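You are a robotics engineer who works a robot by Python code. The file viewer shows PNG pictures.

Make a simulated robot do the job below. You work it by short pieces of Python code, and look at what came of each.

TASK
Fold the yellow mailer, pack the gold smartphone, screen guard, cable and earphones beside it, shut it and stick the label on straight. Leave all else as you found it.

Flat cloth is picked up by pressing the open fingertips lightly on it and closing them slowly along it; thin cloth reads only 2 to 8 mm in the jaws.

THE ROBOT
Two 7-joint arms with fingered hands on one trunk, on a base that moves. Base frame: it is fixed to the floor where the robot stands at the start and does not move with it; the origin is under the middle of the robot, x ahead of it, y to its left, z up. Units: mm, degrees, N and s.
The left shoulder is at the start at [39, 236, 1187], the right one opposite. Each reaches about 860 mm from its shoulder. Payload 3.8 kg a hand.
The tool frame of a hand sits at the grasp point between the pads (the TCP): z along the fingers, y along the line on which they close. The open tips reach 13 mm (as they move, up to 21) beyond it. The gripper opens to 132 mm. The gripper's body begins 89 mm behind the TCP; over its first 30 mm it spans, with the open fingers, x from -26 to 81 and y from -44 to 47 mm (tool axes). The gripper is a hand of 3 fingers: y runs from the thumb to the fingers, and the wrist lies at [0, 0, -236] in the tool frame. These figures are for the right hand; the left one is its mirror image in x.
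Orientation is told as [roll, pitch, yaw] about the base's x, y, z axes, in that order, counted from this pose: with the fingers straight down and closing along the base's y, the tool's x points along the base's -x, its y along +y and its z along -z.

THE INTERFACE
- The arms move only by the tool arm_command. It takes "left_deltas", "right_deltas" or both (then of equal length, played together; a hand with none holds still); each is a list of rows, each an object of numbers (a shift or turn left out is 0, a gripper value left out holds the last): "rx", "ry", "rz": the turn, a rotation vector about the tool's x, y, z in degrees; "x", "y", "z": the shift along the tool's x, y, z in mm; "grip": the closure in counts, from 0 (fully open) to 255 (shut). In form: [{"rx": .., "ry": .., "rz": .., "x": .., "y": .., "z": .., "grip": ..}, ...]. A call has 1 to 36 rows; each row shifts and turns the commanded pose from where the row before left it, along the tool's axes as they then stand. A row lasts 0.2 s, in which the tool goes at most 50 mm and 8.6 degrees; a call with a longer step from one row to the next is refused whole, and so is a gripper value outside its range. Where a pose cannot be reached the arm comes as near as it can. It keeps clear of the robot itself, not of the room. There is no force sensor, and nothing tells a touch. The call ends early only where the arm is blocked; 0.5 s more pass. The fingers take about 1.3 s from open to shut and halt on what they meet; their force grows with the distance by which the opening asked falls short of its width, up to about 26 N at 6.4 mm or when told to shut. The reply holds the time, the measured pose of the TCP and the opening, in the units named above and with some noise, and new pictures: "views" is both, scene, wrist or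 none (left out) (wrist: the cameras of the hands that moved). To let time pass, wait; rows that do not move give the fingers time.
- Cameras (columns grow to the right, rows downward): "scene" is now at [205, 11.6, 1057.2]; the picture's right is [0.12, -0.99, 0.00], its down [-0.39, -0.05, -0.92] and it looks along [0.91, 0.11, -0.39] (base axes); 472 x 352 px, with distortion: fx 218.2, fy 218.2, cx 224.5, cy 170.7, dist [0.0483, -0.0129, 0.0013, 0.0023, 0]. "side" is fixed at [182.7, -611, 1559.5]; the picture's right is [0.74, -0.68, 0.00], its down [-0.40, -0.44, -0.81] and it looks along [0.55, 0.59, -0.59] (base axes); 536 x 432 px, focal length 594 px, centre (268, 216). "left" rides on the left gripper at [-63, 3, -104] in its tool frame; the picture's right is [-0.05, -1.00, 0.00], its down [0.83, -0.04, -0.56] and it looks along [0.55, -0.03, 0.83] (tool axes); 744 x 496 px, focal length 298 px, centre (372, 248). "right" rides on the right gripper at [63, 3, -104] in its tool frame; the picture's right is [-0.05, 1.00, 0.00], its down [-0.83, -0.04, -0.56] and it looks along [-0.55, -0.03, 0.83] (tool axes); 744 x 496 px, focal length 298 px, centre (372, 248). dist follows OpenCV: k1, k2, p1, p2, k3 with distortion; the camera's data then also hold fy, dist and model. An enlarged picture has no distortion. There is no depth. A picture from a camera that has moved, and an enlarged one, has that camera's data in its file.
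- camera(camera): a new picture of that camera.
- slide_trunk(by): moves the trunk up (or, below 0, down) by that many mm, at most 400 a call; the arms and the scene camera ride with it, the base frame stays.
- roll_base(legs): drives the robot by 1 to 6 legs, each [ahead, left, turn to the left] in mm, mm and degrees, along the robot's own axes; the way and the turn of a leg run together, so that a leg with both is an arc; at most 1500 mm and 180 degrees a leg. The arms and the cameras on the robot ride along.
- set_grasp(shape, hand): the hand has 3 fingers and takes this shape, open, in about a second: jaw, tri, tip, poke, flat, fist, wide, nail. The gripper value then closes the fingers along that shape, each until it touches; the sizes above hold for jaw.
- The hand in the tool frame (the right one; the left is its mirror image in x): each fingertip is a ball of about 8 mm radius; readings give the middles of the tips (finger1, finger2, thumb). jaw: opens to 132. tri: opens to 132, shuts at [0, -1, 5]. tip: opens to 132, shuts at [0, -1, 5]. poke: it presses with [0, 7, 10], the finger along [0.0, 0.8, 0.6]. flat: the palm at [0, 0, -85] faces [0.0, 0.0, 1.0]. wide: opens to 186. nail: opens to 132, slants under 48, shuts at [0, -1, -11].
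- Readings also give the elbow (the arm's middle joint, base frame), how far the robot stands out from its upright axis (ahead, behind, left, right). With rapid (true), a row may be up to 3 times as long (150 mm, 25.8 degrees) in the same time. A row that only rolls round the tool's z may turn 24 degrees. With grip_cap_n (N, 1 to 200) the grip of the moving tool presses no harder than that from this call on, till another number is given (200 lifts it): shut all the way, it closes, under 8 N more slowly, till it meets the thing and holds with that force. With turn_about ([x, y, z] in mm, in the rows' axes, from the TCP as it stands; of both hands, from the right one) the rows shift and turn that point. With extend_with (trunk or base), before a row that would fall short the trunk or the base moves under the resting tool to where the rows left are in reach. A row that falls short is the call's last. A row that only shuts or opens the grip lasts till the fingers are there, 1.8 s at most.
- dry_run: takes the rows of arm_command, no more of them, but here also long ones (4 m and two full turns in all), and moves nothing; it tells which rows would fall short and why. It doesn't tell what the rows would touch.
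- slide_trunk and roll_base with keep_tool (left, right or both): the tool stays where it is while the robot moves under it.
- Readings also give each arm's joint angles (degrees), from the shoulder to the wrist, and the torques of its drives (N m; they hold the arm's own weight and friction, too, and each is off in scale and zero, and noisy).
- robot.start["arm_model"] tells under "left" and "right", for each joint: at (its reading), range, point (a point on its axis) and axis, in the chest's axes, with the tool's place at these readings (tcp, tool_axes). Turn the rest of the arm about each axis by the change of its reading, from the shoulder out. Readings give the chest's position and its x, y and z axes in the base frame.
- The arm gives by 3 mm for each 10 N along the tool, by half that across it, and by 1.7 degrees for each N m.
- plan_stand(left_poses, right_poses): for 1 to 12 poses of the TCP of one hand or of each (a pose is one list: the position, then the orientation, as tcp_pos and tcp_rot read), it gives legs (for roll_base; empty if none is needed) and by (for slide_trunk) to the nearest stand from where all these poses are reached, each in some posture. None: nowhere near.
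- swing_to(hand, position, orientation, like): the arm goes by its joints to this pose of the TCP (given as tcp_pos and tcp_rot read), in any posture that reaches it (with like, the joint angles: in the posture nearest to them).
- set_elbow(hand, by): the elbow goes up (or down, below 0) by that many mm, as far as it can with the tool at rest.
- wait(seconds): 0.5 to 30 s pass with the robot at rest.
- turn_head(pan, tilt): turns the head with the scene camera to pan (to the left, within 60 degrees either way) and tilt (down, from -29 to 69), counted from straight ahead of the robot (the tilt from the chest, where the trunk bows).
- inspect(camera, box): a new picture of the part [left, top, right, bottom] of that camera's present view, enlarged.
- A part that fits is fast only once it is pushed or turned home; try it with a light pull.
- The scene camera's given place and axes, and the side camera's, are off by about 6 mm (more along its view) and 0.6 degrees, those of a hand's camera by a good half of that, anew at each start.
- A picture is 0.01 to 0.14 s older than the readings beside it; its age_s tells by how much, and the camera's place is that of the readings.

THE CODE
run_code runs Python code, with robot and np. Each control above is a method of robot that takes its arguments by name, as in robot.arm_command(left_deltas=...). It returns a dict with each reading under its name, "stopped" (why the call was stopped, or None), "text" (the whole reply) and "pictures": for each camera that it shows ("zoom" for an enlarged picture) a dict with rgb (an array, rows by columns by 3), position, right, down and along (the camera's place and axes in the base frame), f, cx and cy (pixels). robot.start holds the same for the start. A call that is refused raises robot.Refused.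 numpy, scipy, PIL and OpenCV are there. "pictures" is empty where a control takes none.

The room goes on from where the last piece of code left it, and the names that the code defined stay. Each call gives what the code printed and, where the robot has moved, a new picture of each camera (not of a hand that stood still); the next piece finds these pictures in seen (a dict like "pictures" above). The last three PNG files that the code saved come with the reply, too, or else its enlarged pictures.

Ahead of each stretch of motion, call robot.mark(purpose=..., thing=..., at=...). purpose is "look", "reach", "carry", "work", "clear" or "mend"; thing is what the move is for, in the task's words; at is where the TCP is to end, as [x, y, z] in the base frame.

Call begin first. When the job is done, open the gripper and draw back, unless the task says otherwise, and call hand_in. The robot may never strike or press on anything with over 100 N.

Request:
begin()

```text
The code runs in /workdir/runs/start0.
t: 0.0
left_tcp_pos: [563.4, 166.1, 1036.6]
left_tcp_rot: [-0.1, 0.0, 0.0]
left_width: 132.0
left_shape: jaw
left_fingertips: [[-12.1, 73.4, 5.1], [11.7, 74.3, 5.0], [0.7, -74.6, 3.4]]
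left_joint angles: [102.0, 49.4, -73.3, 72.4, -81.9, 95.3, -44.7]
left_joint torques: [17.06, 6.2, 7.49, -0.27, -0.04, 0.03, 0.18]
left_elbow: [334.6, 356.4, 1242.2]
right_tcp_pos: [343.8, -143.2, 994.7]
right_tcp_rot: [-0.1, 0.0, -0.1]
right_width: 131.9
right_shape: jaw
right_fingertips: [[11.9, 74.1, 5.0], [-12.1, 74.0, 5.4], [-0.4, -75.0, 3.7]]
right_joint angles: [103.9, 66.5, -79.8, 128.9, 101.7, -81.7, -6.2]
right_joint torques: [12.01, 2.66, 6.05, -1.77, 0.01, -0.08, 0.14]
right_elbow: [281.4, -432.8, 1268.5]
trunk travel left (down, up): [-467.0, 14.0]
robot x, y, heading: [-1.5, -2.7, -0.0]
stands out: [650.0, 280.0, 425.0, 501.0]
chest position: [-5.0, 1.3, 1172.5]
chest axes: [[0.9818, 0.0, -0.1901], [0.0, 1.0, 0.0], [0.1901, 0.0, 0.9818]]
head pan, tilt: [6.8, 23.1]
at 0 s; pictures: scene, right, left, side
```

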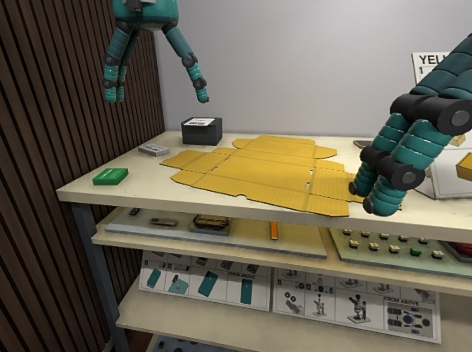

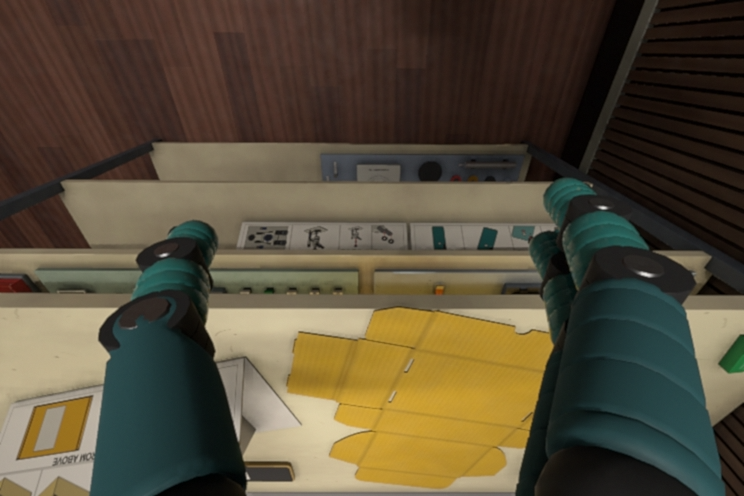

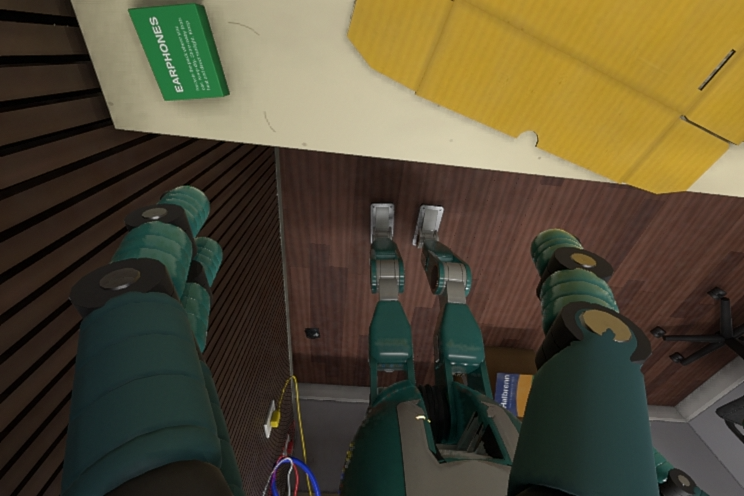

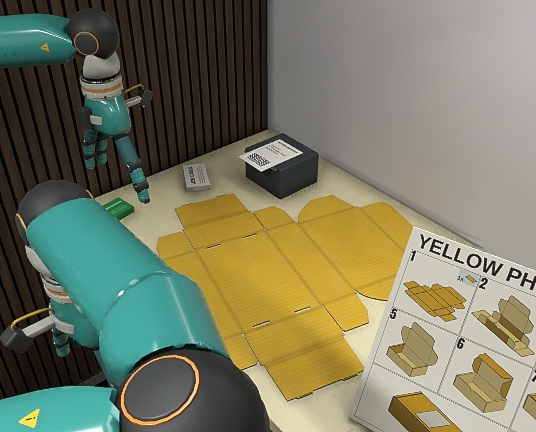

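```python
import json
print(robot.start.keys())
print(json.dumps(robot.start["arm_model"], default=lambda o: o.tolist() if hasattr(o,'tolist') else str(o)))
for k,v in robot.start["pictures"].items():
    print(k, {a:(b if a!='rgb' else b.shape) for a,b in v.items()})
r=robot.inspect(camera="side", box=[340,215,536,432])
r=robot.inspect(camera="side", box=[80,110,380,350])
r=robot.inspect(camera="scene", box=[50,90,250,240])
```

```text
dict_keys(['stopped', 'text', 't', 'left_tcp_pos', 'left_tcp_rot', 'left_width', 'left_shape', 'left_fingertips', 'left_joint angles', 'left_joint torques', 'left_elbow', 'right_tcp_pos', 'right_tcp_rot', 'right_width', 'right_shape', 'right_fingertips', 'right_joint angles', 'right_joint torques', 'right_elbow', 'trunk travel left (down, up)', 'robot x, y, heading', 'stands out', 'chest position', 'chest axes', 'head pan, tilt', 'pictures', 'arm_model'])
{"left": {"at": [101.99, 49.41, -73.28, 72.37, -81.85, 95.27, -44.65], "range": [[-66.0, 170.0], [-23.0, 147.0], [-147.0, 147.0], [2.0, 144.0], [-164.0, 164.0], [-115.0, 115.0], [-172.0, 172.0]], "point": [[20.0, 173.9, 0.0], [40.0, 235.6, 23.5], [120.0, 279.9, 55.0], [319.8, 356.8, 132.3], [402.9, 310.3, 161.6], [538.5, 166.9, 206.7], [548.9, 166.9, 152.7]], "axis": [[0.0, -0.9553, -0.2955], [-0.2077, -0.2891, 0.9345], [-0.8275, -0.4575, -0.3254], [0.349, 0.0349, -0.9365], [-0.6697, 0.7083, -0.2232], [0.6983, 0.7029, 0.1351], [-0.19, 0.0001, 0.9818]], "slides": [false, false, false, false, false, false, false], "tcp": [583.4, 166.9, -25.3], "tool_axes": [[-0.9818, -0.0001, -0.19], [-0.0001, 1.0, -0.0001], [0.19, -0.0001, -0.9818]]}, "right": {"at": [103.89, 66.54, -79.78, 128.93, 101.67, -81.69, -6.16], "range": [[-66.0, 170.0], [-23.0, 147.0], [-147.0, 147.0], [2.0, 144.0], [-164.0, 164.0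], [-115.0, 115.0], [-172.0, 172.0]], "point": [[20.0, -173.9, 0.0], [39.8, -235.4, 24.2], [101.0, -301.1, 60.3], [263.9, -433.0, 148.9], [303.8, -341.7, 148.7], [330.8, -142.6, 124.3], [341.3, -142.6, 70.3]], "axis": [[0.0, -0.9553, 0.2955], [0.24, -0.2869, -0.9274], [0.6324, -0.6786, 0.3736], [-0.3669, 0.1624, 0.916], [0.1334, 0.9837, -0.121], [0.9758, -0.109, 0.1894], [0.1906, 0.0005, -0.9817]], "slides": [false, false, false, false, false, false, false], "tcp": [375.8, -142.5, -107.8], "tool_axes": [[-0.9817, 0.0017, -0.1906], [0.0016, 1.0, 0.0008], [0.1906, 0.0005, -0.9817]]}}
scene {'position': array([ 205. ,   11.6, 1057.2]), 'right': array([ 0.1188, -0.9929,  0.    ]), 'down': array([-0.3898, -0.0466, -0.9197]), 'along': array([ 0.9132,  0.1093, -0.3926]), 'f': 218.2, 'cx': 224.5, 'cy': 170.7, 'fy': 218.2, 'dist': array([ 0.0483, -0.0129,  0.0013,  0.0023,  0.    ]), 'model': 'radial', 'age_s': 0.029, 'rgb': (352, 472, 3)}
right {'position': array([ 281.4, -141.5, 1098.7]), 'right': array([0.0542, 0.9986, 0.0016]), 'down': array([ 0.8305, -0.0459,  0.5551]), 'along': array([ 0.5543, -0.0288, -0.8318]), 'f': 298.4, 'cx': 372.0, 'cy': 248.0, 'age_s': 0.033, 'rgb': (496, 744, 3)}
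left {'position': array([ 625.2,  169.2, 1140.5]), 'right': array([ 0.0531, -0.9985,  0.    ]), 'down': array([-0.8302, -0.0442,  0.5556]), 'along': array([-0.5548, -0.0296, -0.8315]), 'f': 298.4, 'cx': 372.0, 'cy': 248.0, 'age_s': 0.025, 'rgb': (496, 744, 3)}
side {'position': array([ 182.7, -611. , 1559.5]), 'right': array([ 0.7361, -0.6769,  0.    ]), 'down': array([-0.4012, -0.4363, -0.8054]), 'along': array([ 0.5452,  0.5928, -0.5927]), 'f': 593.5, 'cx': 268.0, 'cy': 216.0, 'age_s': 0.035, 'rgb': (432, 536, 3)}
at 0 s; pictures: 002_zoom.png, 003_zoom.png, 004_zoom.png
```

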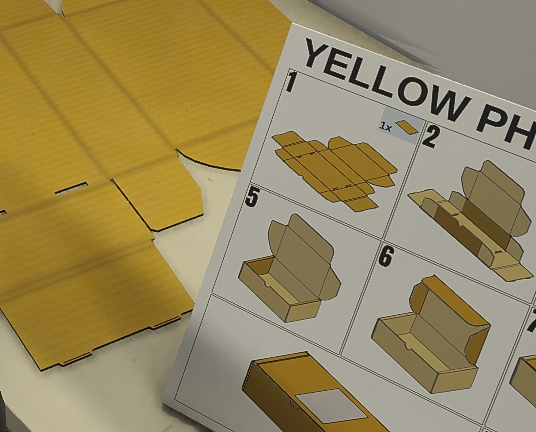

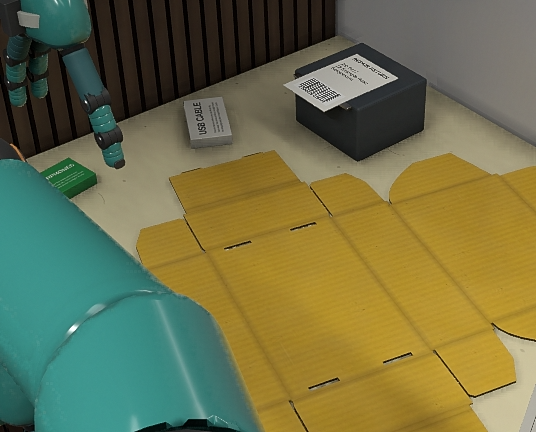

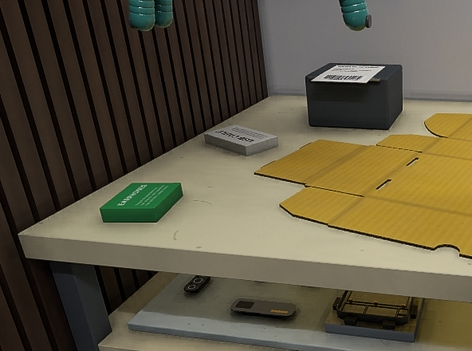

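```python
r=robot.inspect(camera="scene", box=[300,40,472,240])
r=robot.inspect(camera="right", box=[0,330,330,496])
r=robot.inspect(camera="right", box=[240,290,580,496])
```

```text
at 0 s; pictures: 005_zoom.png, 006_zoom.png, 007_zoom.png
```

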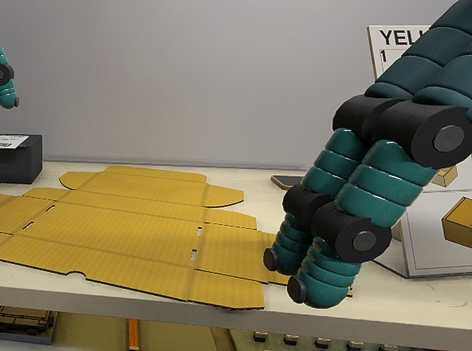

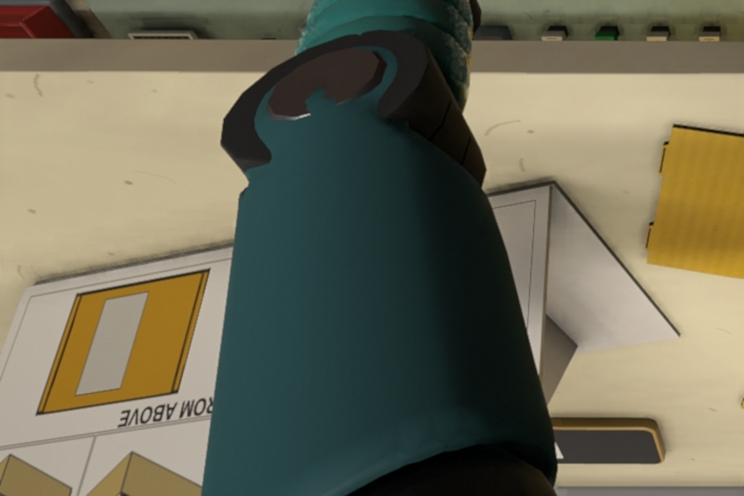

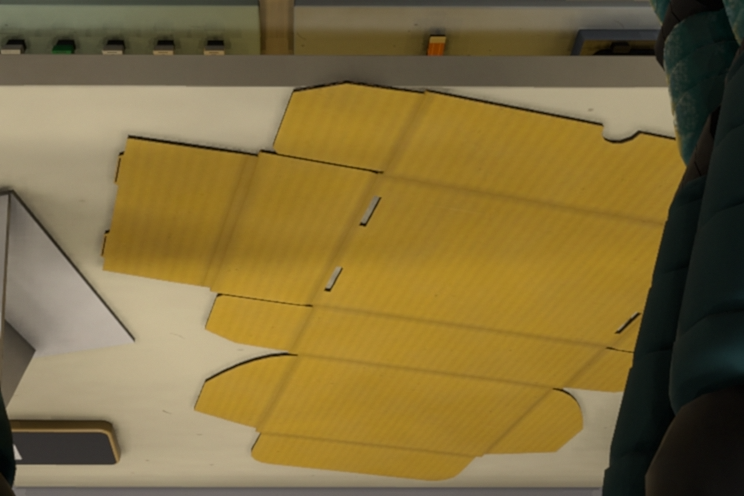

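```python
import cv2, os
from PIL import Image, ImageDraw
from scipy.spatial.transform import Rotation as Rot
def ray(p,u,v):
    fy=p.get('fy',p['f'])
    x=(u-p['cx'])/p['f']; y=(v-p['cy'])/fy
    if 'dist' in p and p['dist'] is not None and np.any(p['dist']):
        K=np.array([[p['f'],0,p['cx']],[0,fy,p['cy']],[0,0,1.]])
        x,y=cv2.undistortPoints(np.array([[[u,v]]],float),K,np.array(p['dist'],float))[0,0]
    d=np.array(p['along'])+x*np.array(p['right'])+y*np.array(p['down'])
    return np.array(p['position'],float), d/np.linalg.norm(d)
def onz(p,u,v,z):
    o,d=ray(p,u,v); return o+d*(z-o[2])/d[2]
def proj(p,P):
    P=np.atleast_2d(np.array(P,float))-np.array(p['position'])
    x=P@np.array(p['right']); y=P@np.array(p['down']); z=P@np.array(p['along'])
    x=x/z;y=y/z
    if 'dist' in p and p['dist'] is not None and np.any(p['dist']):
        k1,k2,p1,p2,k3=p['dist']; r2=x*x+y*y; s=1+k1*r2+k2*r2*r2+k3*r2**3
        x,y=x*s+2*p1*x*y+p2*(r2+2*x*x), y*s+p1*(r2+2*y*y)+2*p2*x*y
    return np.stack([p['f']*x+p['cx'],p.get('fy',p['f'])*y+p['cy']],1)
def tri(*obs):
    A=np.zeros((3,3));b=np.zeros(3);rs=[]
    for p,u,v in obs:
        o,d=ray(p,u,v);M=np.eye(3)-np.outer(d,d);A+=M;b+=M@o;rs.append((o,M))
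    P=np.linalg.solve(A,b)
    return P,[round(float(np.linalg.norm(M@(P-o))),1) for o,M in rs]
def zoom(cam,box):
    return robot.inspect(camera=cam,box=list(box))['pictures']['zoom']
def save(p,name,s=2):
    im=Image.fromarray(p['rgb'] if isinstance(p,dict) else p)
    if s!=1: im=im.resize((int(im.width*s),int(im.height*s)),Image.LANCZOS)
    im.save(name)
def ortho(p,z,x0,x1,y0,y1,s=2.0,grid=50):
    # top view: up = +x, left = +y
    H=int((x1-x0)*s);W=int((y1-y0)*s)
    ys=y1-(np.arange(W)+.5)/s; xs=x1-(np.arange(H)+.5)/s
    X,Y=np.meshgrid(xs,ys,indexing='ij')
    P=np.stack([X.ravel(),Y.ravel(),np.full(X.size,z)],1)
    uv=proj(p,P).astype(np.float32)-0.5
    behind=((P-np.array(p['position']))@np.array(p['along']))<=1
    uv[behind]=-10
    im=cv2.remap(p['rgb'],uv[:,0].reshape(H,W),uv[:,1].reshape(H,W),cv2.INTER_CUBIC)
    if grid:
        im=im.copy()
        for x in range(int(np.ceil(x0/grid))*grid,int(x1)+1,grid):
            r=int((x1-x)*s); cv2.line(im,(0,r),(10,r),(255,0,0),1); cv2.putText(im,str(x),(12,r+4),0,0.4,(255,0,0),1)
            for y in range(int(np.ceil(y0/grid))*grid,int(y1)+1,grid):
                c=int((y1-y)*s); cv2.drawMarker(im,(c,r),(255,0,0),cv2.MARKER_CROSS,6,1)
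        for y in range(int(np.ceil(y0/grid))*grid,int(y1)+1,grid):
            c=int((y1-y)*s); cv2.putText(im,str(y),(c-14,H-4),0,0.4,(255,0,0),1)
    return im
S0=robot.start['pictures']
zs1=zoom('side',[150,180,300,300]); zs2=zoom('side',[220,280,380,410]); zr=zoom('right',[280,295,460,420])
print({a:(b if a!='rgb' else b.shape) for a,b in zs1.items()})
save(zs1,'a.png',2);save(zs2,'b.png',2);save(zr,'c.png',1.5)
```

```text
{'position': array([ 182.7, -611. , 1559.5]), 'right': array([ 0.7361, -0.6769,  0.    ]), 'down': array([-0.4012, -0.4363, -0.8054]), 'along': array([ 0.5452,  0.5928, -0.5927]), 'f': 2120.6, 'cx': 421.7, 'cy': 130.2, 'age_s': 0.035, 'rgb': (432, 536, 3)}
at 0 s; pictures: a.png, b.png, c.png
```

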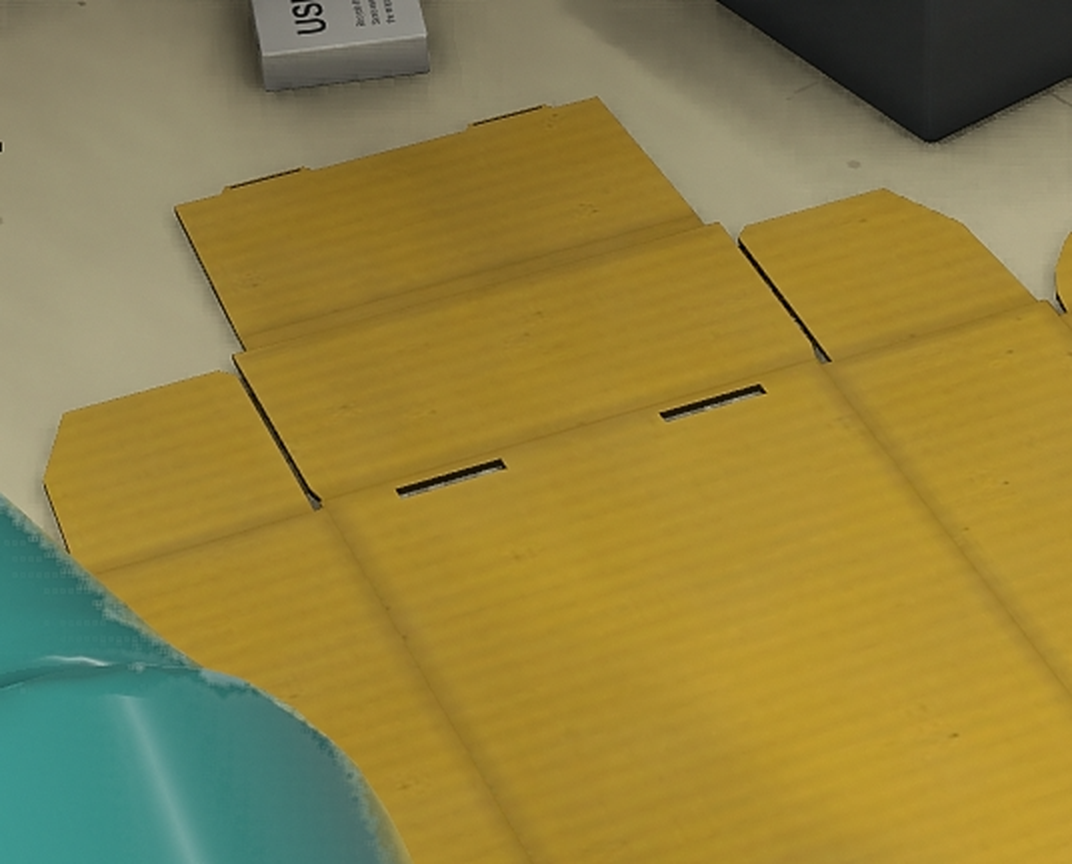

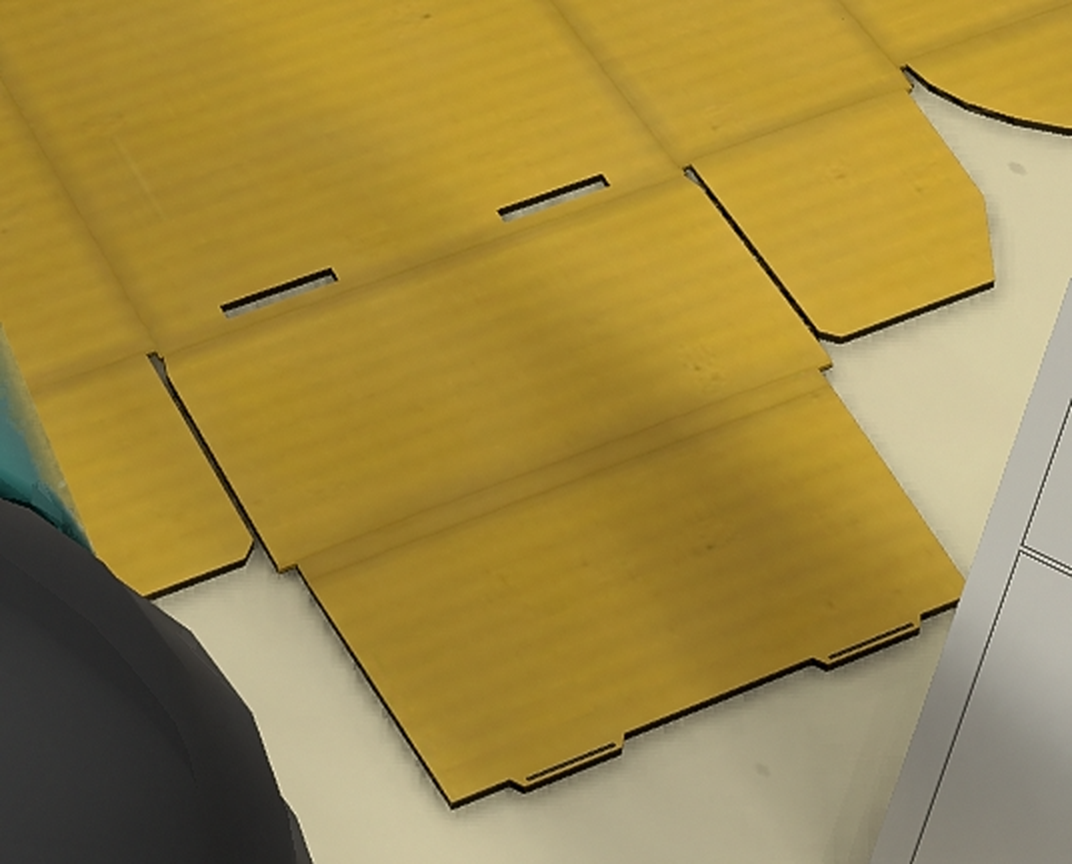

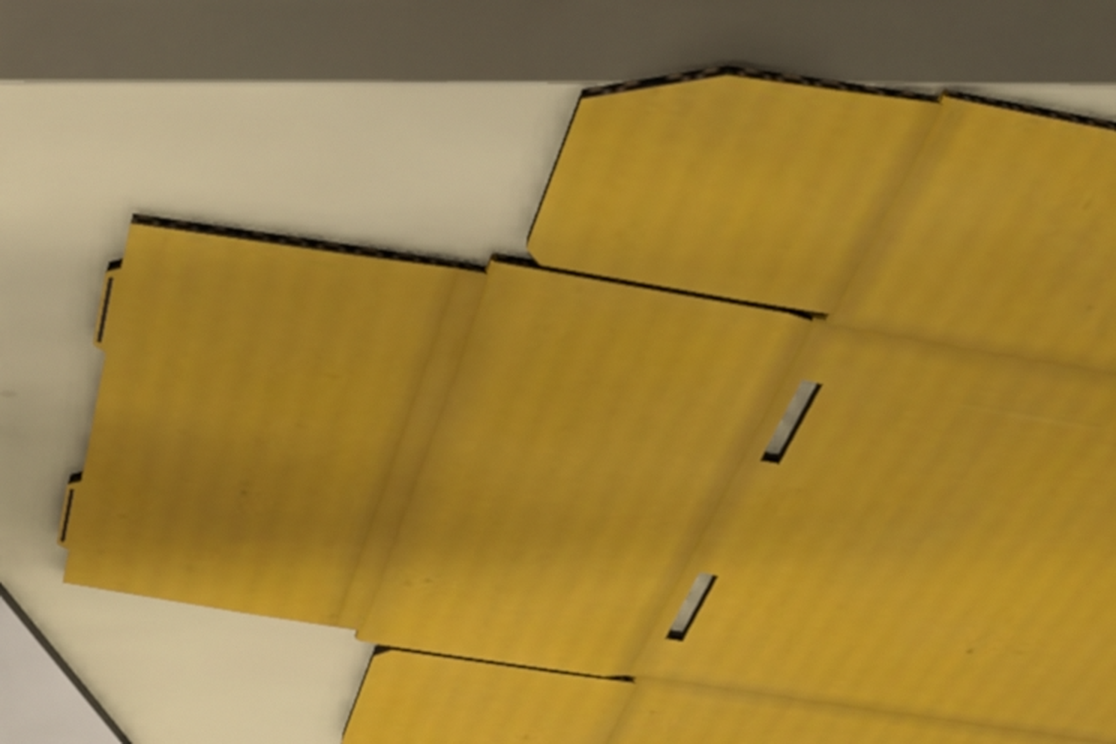

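```python
pairs=[((452,803),(133,222)),((280,568),(492,261)),((831,365),(356,637)),((222,307),(803,381)),((602,175),(683,640))]
for a,b in pairs:
    print(tri((zs2,a[0]/2,a[1]/2),(zr,b[0]/1.5,b[1]/1.5)))
zl=zoom('left',[340,0,744,220]); save(zl,'a.png',1.5)
zsc=zoom('scene',[150,120,360,230]); save(zsc,'b.png',2)
```

```text
(array([ 556.62955262, -245.65792576,  855.33863218]), [3.1, 3.1])
(array([ 571.18793861, -174.57437768,  856.32035986]), [3.3, 3.3])
(array([ 706.33466515, -218.85772093,  858.165089  ]), [3.3, 3.3])
(array([ 609.83146507, -110.51010512,  860.6998602 ]), [2.1, 2.1])
(array([ 710.65394139, -138.76934143,  859.13449959]), [3.4, 3.4])
at 0 s; pictures: a.png, b.png
```

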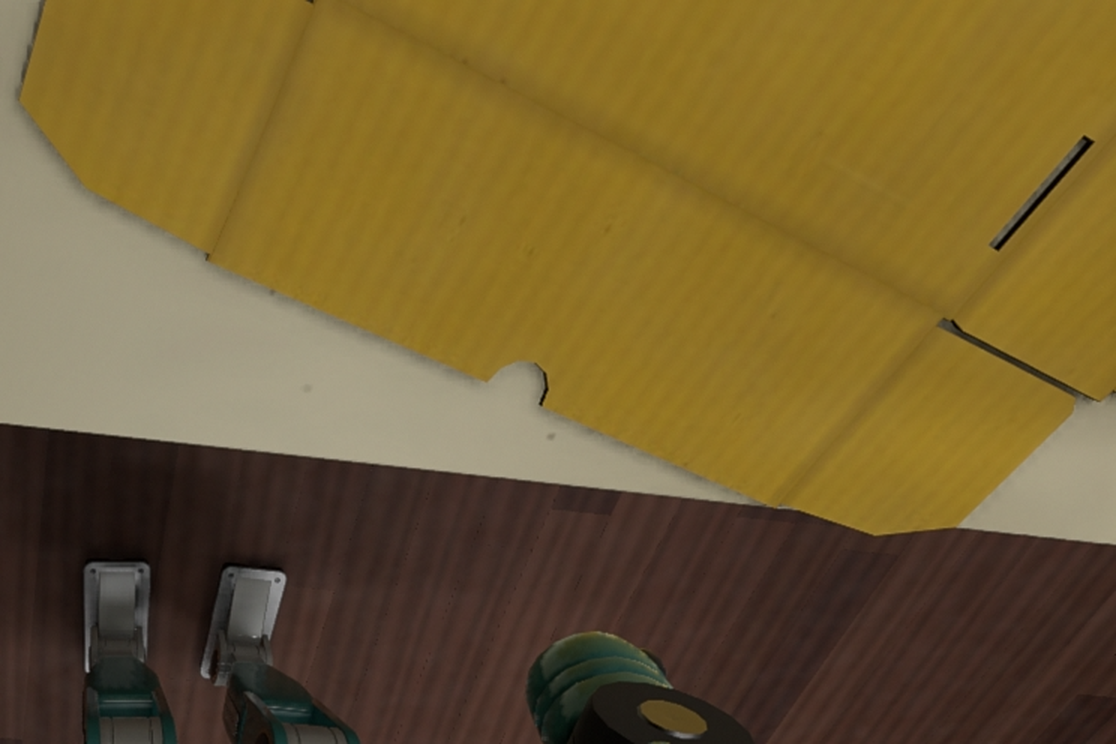

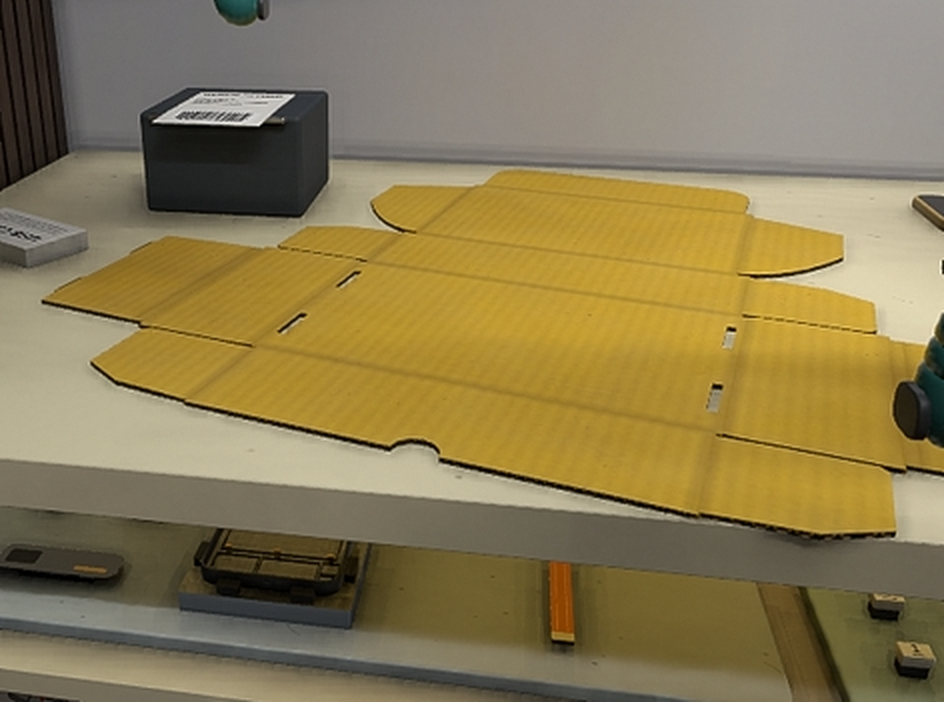

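```python
from scipy.optimize import least_squares
obs={
'A':[('side',zs2,452/2,803/2),('right',zr,133/1.5,222/1.5)],
'B':[('side',zs2,280/2,568/2),('right',zr,492/1.5,261/1.5),('left',zl,1098/1.5,399/1.5),('scene',zsc,905/2,466/2)],
'C':[('side',zs2,831/2,365/2),('right',zr,356/1.5,637/1.5),('scene',zsc,889/2,338/2)],
'D':[('side',zs2,220/2,306/2),('right',zr,821/1.5,385/1.5),('left',zl,990/1.5,245/1.5)],
'E':[('side',zs2,602/2,175/2),('right',zr,683/1.5,640/1.5),('scene',zsc,726/2,327/2)],
'F':[('right',zr,583/1.5,98/1.5),('left',zl,957/1.5,527/1.5),('scene',zsc,895/2,531/2)],
'G':[('right',zr,728/1.5,75/1.5),('left',zl,876/1.5,535/1.5),('scene',zsc,820/2,532/2)],
'H':[('side',zs1,45/2,483/2),('left',zl,86/1.5,187/1.5),('scene',zsc,120/2,382/2)],
'I':[('side',zs1,63/2,413/2),('left',zl,21/1.5,101/1.5),('scene',zsc,92/2,362/2)],
'J':[('side',zs1,175/2,207/2),('scene',zsc,42/2,299/2)],
'K':[('side',zs1,598/2,97/2),('scene',zsc,166/2,236/2)],
'L':[('side',zs2,993/2,283/2),('scene',zsc,875/2,302/2)],
'M':[('left',zl,207/1.5,260/1.5),('scene',zsc,184/2,402/2)],
'N':[('left',zl,541/1.5,405/1.5),('scene',zsc,440/2,458/2)],
'O':[('side',zs2,147/2,353/2),('right',zr,828/1.5,314/1.5),('left',zl,937/1.5,325/1.5)],
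}
cams=['side','scene','left','right']
sig={'side':(6,.6),'scene':(6,.6),'left':(3.5,.35),'right':(3.5,.35)}
def adj(p,c):
    # c: shift(3) and rotation(3, deg) in the camera's own axes
    Rm=np.stack([p['right'],p['down'],p['along']],1)
    R2=Rm@Rot.from_rotvec(np.radians(c[3:6])).as_matrix()
    q=dict(p);q['position']=np.array(p['position'])+Rm@c[:3];q['right'],q['down'],q['along']=R2.T
    return q
names=list(obs)
def res(x):
    r=[]
    C={c:x[6*i:6*i+6] for i,c in enumerate(cams)}
    for c in cams: r+=list(C[c][:3]/(sig[c][0]/1.5))+list(C[c][3:]/(sig[c][1]/1.5))
    z=x[24]
    for j,n in enumerate(names):
        P=[x[25+2*j],x[26+2*j],z]
        for c,p,u,v in obs[n]:
            r+=list((proj(adj(p,C[c]),P)[0]-[u,v])/1.0)
    return np.array(r)
x0=np.zeros(25+2*len(names));x0[24]=858
for j,n in enumerate(names):
    c,p,u,v=obs[n][0];x0[25+2*j:27+2*j]=onz(p,u,v,858)[:2]
sol=least_squares(res,x0,loss='soft_l1')
x=sol.x;print(np.round(x[:24].reshape(4,6),2),x[24],np.sqrt(np.diag(np.linalg.inv(sol.jac.T@sol.jac)))[24])
print(np.round(sol.fun[24:],1))
CAL={c:x[6*i:6*i+6] for i,c in enumerate(cams)}
for j,n in enumerate(names): print(n,np.round(x[25+2*j:27+2*j],1))
ZT=x[24]
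zs=zoom('side',[90,120,430,410])
Image.fromarray(ortho(adj(zs,CAL['side']),ZT,480,1100,-350,450,1.4)).save('a.png')
zr2=zoom('right',[220,290,560,496])
Image.fromarray(ortho(adj(zr2,CAL['right']),ZT,480,1100,-500,300,1.4)).save('b.png')
```

```text
[[-1.45 -2.05  0.96  0.14  0.09  0.14]
 [-0.21 -7.02 -7.22 -0.17 -0.14  0.33]
 [ 0.31 -2.43  0.69  0.21 -0.06  0.01]
 [-0.56 -0.62  0.06  0.34  0.01 -0.25]] 856.3193313442983 2.816138695247803
[-0.3 -0.3 -0.3  0.1 -0.3 -0.3  0.4  0.5  2.2  1.4  0.   1.   0.1 -0.2
 -0.  -0.3  0.1 -0.4  0.9  0.5 -0.  -0.8 -0.9 -0.8  0.   0.   0.1  0.
  0.3 -0.1 -0.3 -0.1 -1.  -0.5  0.3 -0.5 -0.2  0.1 -0.8 -0.5  0.2  0.3
 -0.4 -0.9  1.2 -0.  -0.9 -0.5  0.2  1.1 -0.4 -0.1  0.1 -0.   0.2  0.
 -0.3  0.8 -0.1 -0.2  0.3  0.2  0.2  0.2 -0.7  0.8 -0.2  0.1  0.4 -0.4
  0.2  0.2 -0.3 -0.7 -0.2  0.2  0.4  0.2  0.8  0.3]
A [ 556.1 -243.9]
B [ 571.5 -172.7]
C [ 708.4 -216.7]
D [ 614.6 -104.6]
E [ 713.9 -136. ]
F [ 525.9 -152.1]
G [ 521.3 -124.7]
H [615.  168.8]
I [634.6 188.6]
J [712.9 247.1]
K [837.9 208.1]
L [ 757.  -226.1]
M [597.8 131.4]
N [560.3  13.7]
O [ 591.5 -103.7]
at 0 s; pictures: a.png, b.png
```

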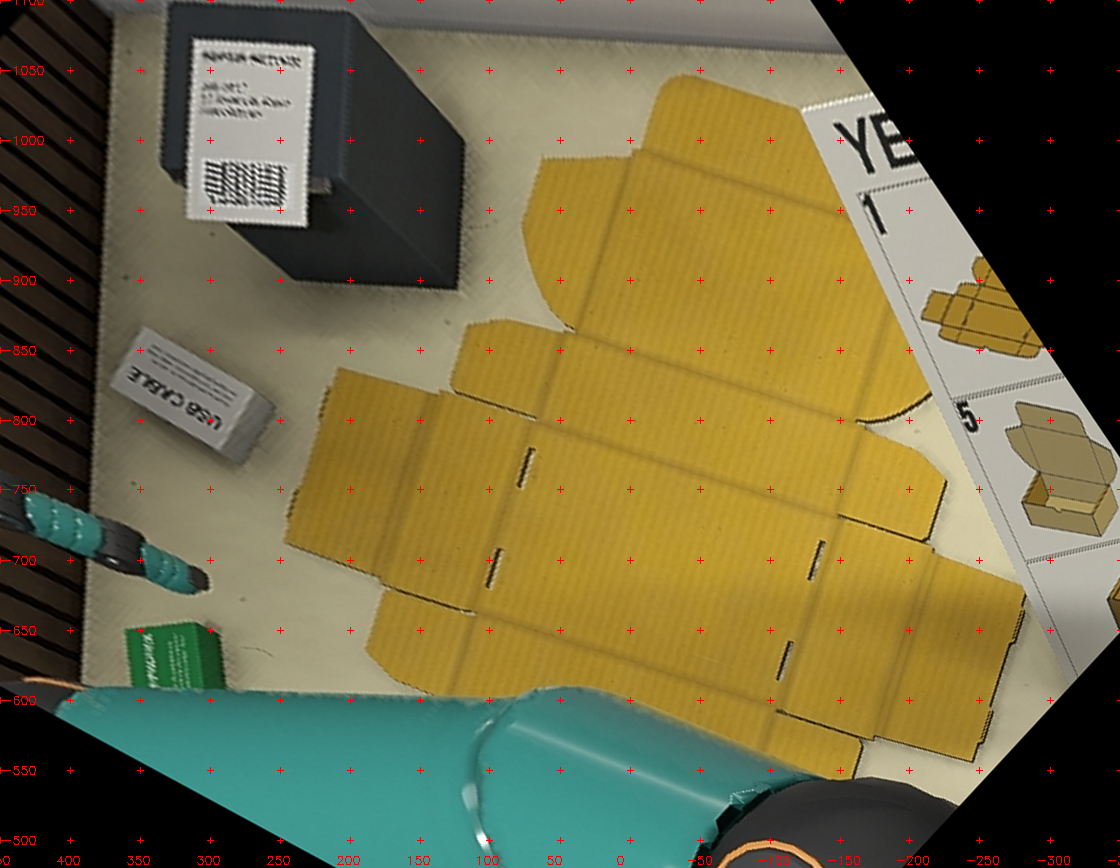

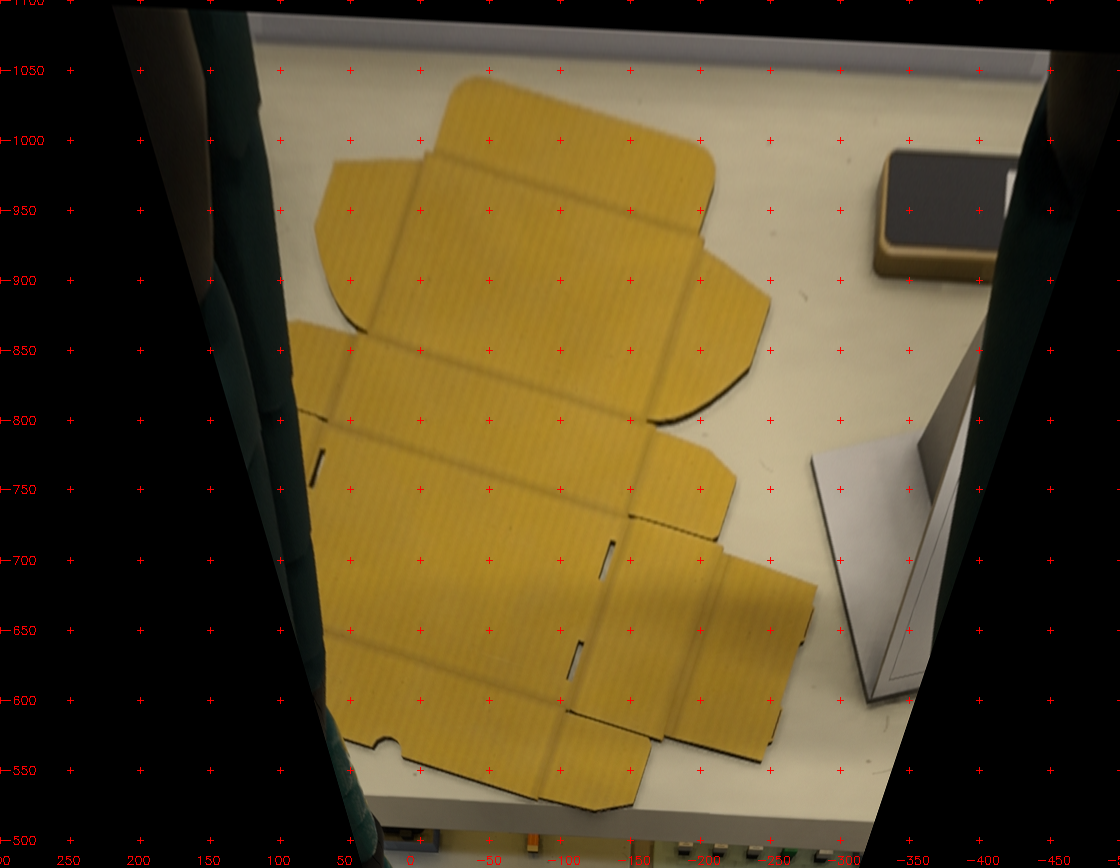

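```python
L0=adj(S0['left'],CAL['left']);R0=adj(S0['right'],CAL['right']);SC0=adj(S0['scene'],CAL['scene']);SD0=adj(S0['side'],CAL['side'])
print('wall/floor',onz(L0,276,150,0),onz(L0,293,378,0))
print('table corner',onz(L0,115,129,853),onz(L0,72,0,853),onz(L0,740,195,853))
print('feet',onz(L0,382,204,0),onz(L0,432,206,0))
print('card',onz(R0,245,357,853),onz(R0,12,402,853),onz(R0,301,424,853))
print('table edge',onz(R0,0,308,853),onz(R0,700,308,853))
print('card top',tri((SD0,414,226),(SC0,412,53)))
print('corner back left',tri((SD0,270,129),(SC0,166,131)))
z1=zoom('side',[400,215,536,330]);save(z1,'a.png',1.6)
z2=zoom('side',[350,310,536,432]);save(z2,'b.png',1.6)
z3=zoom('right',[0,370,130,496]);save(z3['rgb'][::-1,::-1],'c.png',1.2)
```

```text
wall/floor [295.49818034 513.89881011   0.        ] [-1156.57728833   585.55102708     0.        ]
table corner [555.00242563 399.26507086 853.        ] [646.14327121 392.73021664 853.        ] [ 522.90998672 -214.35668979  853.        ]
feet [ 95.11934391 100.18396522   0.        ] [  97.02149395 -109.46051404    0.        ]
card [ 603.13563179 -323.41695482  853.        ] [ 690.51669685 -701.3597166   853.        ] [ 775.6112426  -281.68739675  853.        ]
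table edge [ 502.67183629 -576.5737085   853.        ] [542.24092965 216.96219559 853.        ]
card top (array([ 732.3012053 , -289.6406816 , 1100.49491777]), [0.4, 0.4])
corner back left (array([1095.82338626,  372.64970038,  852.54472359]), [0.7, 0.7])
at 0 s; pictures: a.png, b.png, c.png
```

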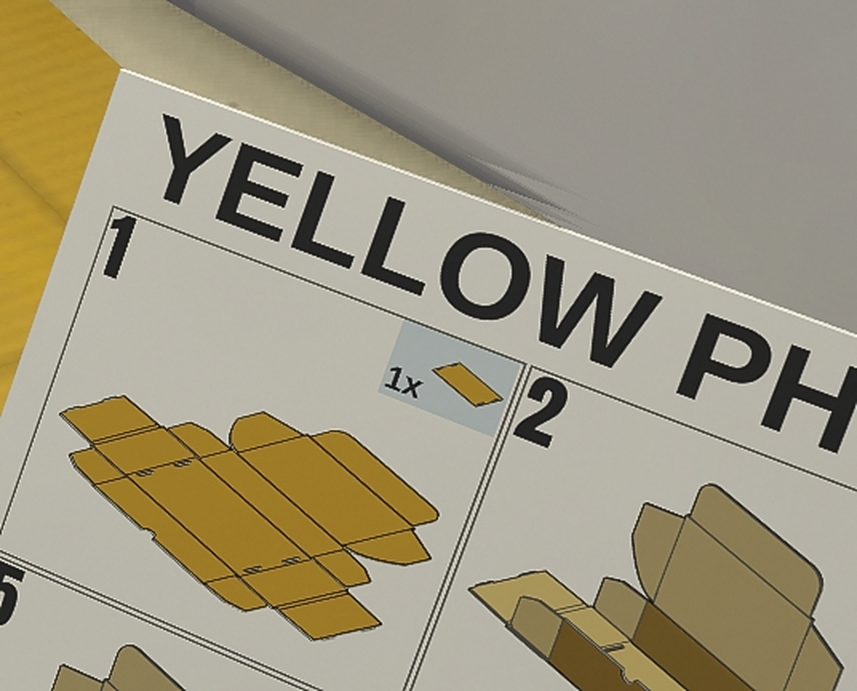

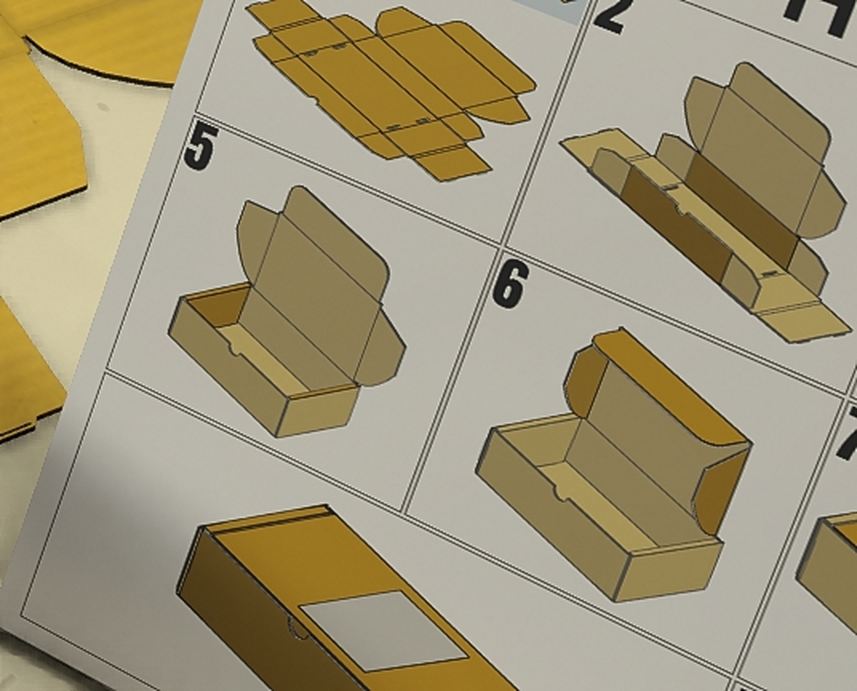

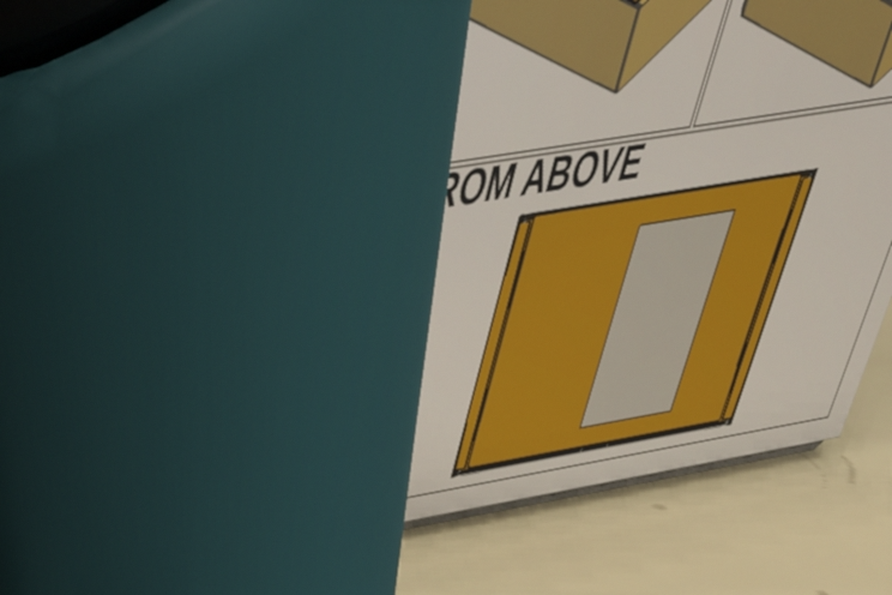

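```python
class Box:
    def __init__(s,x,y,yaw,z): s.set(x,y,yaw,z)
    def set(s,x,y,yaw,z):
        s.o=np.array([x,y,z],float); s.yaw=yaw; s.R=Rot.from_euler('z',yaw,degrees=True).as_matrix()
    def w(s,p): return np.array(p,float)@s.R.T+s.o
    def b(s,P): return (np.array(P,float)-s.o)@s.R
def orthob(p,B,h,u0,u1,v0,v1,s=2.0,grid=20):
    H=int((u1-u0)*s);W=int((v1-v0)*s)
    vs=v1-(np.arange(W)+.5)/s; us=u1-(np.arange(H)+.5)/s
    U,V=np.meshgrid(us,vs,indexing='ij')
    P=B.w(np.stack([U.ravel(),V.ravel(),np.full(U.size,h)],1))
    uv=proj(p,P).astype(np.float32)-0.5
    uv[((P-np.array(p['position']))@np.array(p['along']))<=1]=-10
    im=cv2.remap(p['rgb'],uv[:,0].reshape(H,W),uv[:,1].reshape(H,W),cv2.INTER_CUBIC).copy()
    for u in range(int(np.ceil(u0/grid))*grid,int(u1)+1,grid):
        r=int((u1-u)*s); cv2.putText(im,str(u),(2,r+4),0,0.38,(255,0,0),1)
        for v in range(int(np.ceil(v0/grid))*grid,int(v1)+1,grid):
            cv2.circle(im,(int((v1-v)*s),r),1,(0,0,255),-1)
    for v in range(int(np.ceil(v0/grid))*grid,int(v1)+1,grid):
        cv2.putText(im,str(v),(int((v1-v)*s)-12,H-4),0,0.35,(255,0,0),1)
    return im
P2={n:x[25+2*j:27+2*j] for j,n in enumerate(names)}
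print(np.degrees(np.arctan2(*(P2['J']-P2['A'])[::-1]))-90, (P2['J']+P2['A'])/2,np.linalg.norm(P2['J']-P2['A']),np.linalg.norm(P2['J']-P2['K']))
B=Box(697.2,-18.2,-17.7,ZT-3)
for n in names: print(n,np.round(B.b([*P2[n],ZT]),1))
zs=zoom('side',[150,180,420,410])
Image.fromarray(orthob(adj(zs,CAL['side']),B,3,-150,350,-280,280,2.0)).save('a.png')
Image.fromarray(orthob(adj(zr2,CAL['right']),B,3,-150,350,-280,280,2.0)).save('b.png')
```

```text
-17.708805369473126 [634.50630553   1.59599994] 515.3677449467353 130.90353138306338
A [ -65.8 -257.9    3. ]
B [ -72.7 -185.3    3. ]
C [  71.  -185.7    3. ]
D [ -52.4 -107.5    3. ]
E [  51.7 -107.1    3. ]
F [-122.4 -179.7    3. ]
G [-135.2 -154.9    3. ]
H [-135.1  153.1    3. ]
I [-122.5  178.     3. ]
J [-65.7 257.5   3. ]
K [ 65.2 258.3   3. ]
L [ 120.2 -179.9    3. ]
M [-140.2  112.3    3. ]
N [-140.1  -11.3    3. ]
O [ -74.7 -113.5    3. ]
at 0 s; pictures: a.png, b.png
```

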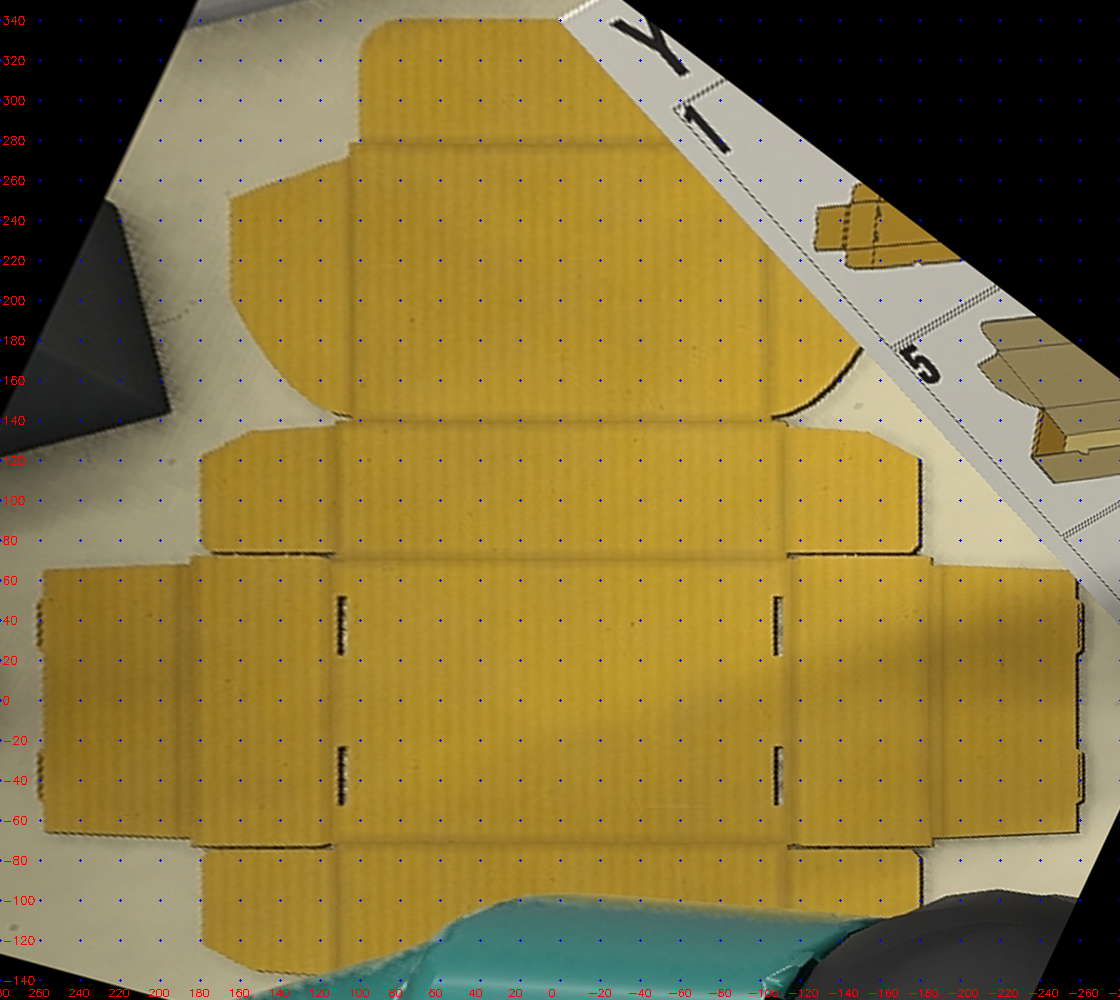

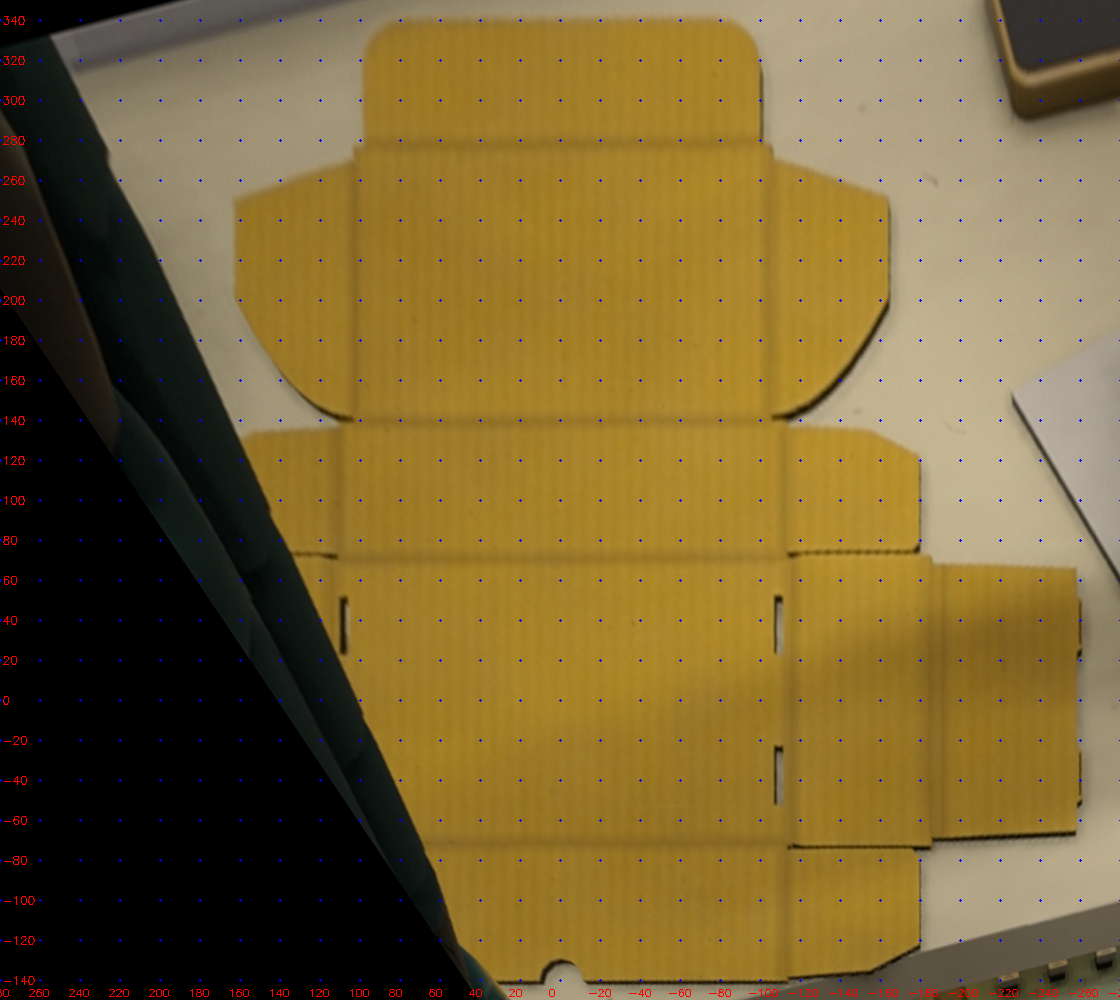

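```python
AM=robot.start['arm_model']
ST=dict(robot.start)
RD=np.diag([-1.,1,-1])
def rpy2R(r): return Rot.from_euler('xyz',r,degrees=True).as_matrix()@RD
def R2rpy(R): return Rot.from_matrix(R@RD.T).as_euler('xyz',degrees=True)
def chest(st=None):
    st=st or ST
    return np.array(st['chest position'],float),np.array(st['chest axes'],float).T
def fk(h,q,ch=None):
    m=AM[h];R=np.eye(3);t=np.zeros(3);pts=[];axs=[]
    for i in range(7):
        a=np.array(m['axis'][i]);a=a/np.linalg.norm(a);p=np.array(m['point'][i])
        pts.append(R@p+t);axs.append(R@a)
        Ri=Rot.from_rotvec(a*np.radians(q[i]-m['at'][i])).as_matrix()
        t=R@(p-Ri@p)+t;R=R@Ri
    P=R@np.array(m['tcp'])+t;Rt=R@np.array(m['tool_axes']).T
    c,C=ch or chest()
    return C@P+c,C@Rt,np.array(pts)@C.T+c,np.array(axs)@C.T
for h in ('left','right'):
    P,R,pts,ax=fk(h,ST[h+'_joint angles']);print(np.round(P,1),np.round(R2rpy(R),1),np.round(pts))
def ik(h,P,R,q0,ch=None,it=60):
    q=np.array(q0,float);lo,hi=np.array(AM[h]['range']).T;mid=(lo+hi)/2;half=(hi-lo)/2
    for k in range(it):
        p,r,pts,ax=fk(h,q,ch)
        e=np.r_[(P-p)/200,Rot.from_matrix(R@r.T).as_rotvec()]
        J=np.vstack([np.cross(ax,p-pts).T/200,ax.T])
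        Ji=J.T@np.linalg.inv(J@J.T+1e-3*np.eye(6))
        g=-((q-mid)/half)**7*0.15
        dq=Ji@e+(np.eye(7)-Ji@J)@g
        dq*=min(1,0.25/np.abs(dq).max())
        q=np.clip(q+np.degrees(dq),lo+2,hi-2)
    p,r,pts,ax=fk(h,q,ch)
    return q,np.linalg.norm(P-p),np.degrees(Rot.from_matrix(R@r.T).magnitude()),pts[3]
z1=zoom('scene',[80,0,230,112]);save(z1,'a.png',2)
z2=zoom('side',[60,70,190,210]);save(z2,'b.png',2)
z3=zoom('scene',[335,130,445,225]);save(z3,'c.png',2)
```

```text
[ 562.9  168.3 1036.7] [ 0.1 -0.  -0.1] [[  15.  175. 1169.]
 [  39.  237. 1188.]
 [ 123.  281. 1204.]
 [ 334.  358. 1242.]
 [ 421.  311. 1255.]
 [ 563.  168. 1273.]
 [ 563.  168. 1218.]]
[ 343.4 -141.1  995.2] [ 0.   0.  -0.1] [[  15. -173. 1169.]
 [  39. -234. 1189.]
 [ 106. -300. 1213.]
 [ 283. -432. 1269.]
 [ 322. -340. 1261.]
 [ 344. -141. 1232.]
 [ 344. -141. 1177.]]
at 0 s; pictures: a.png, b.png, c.png
```

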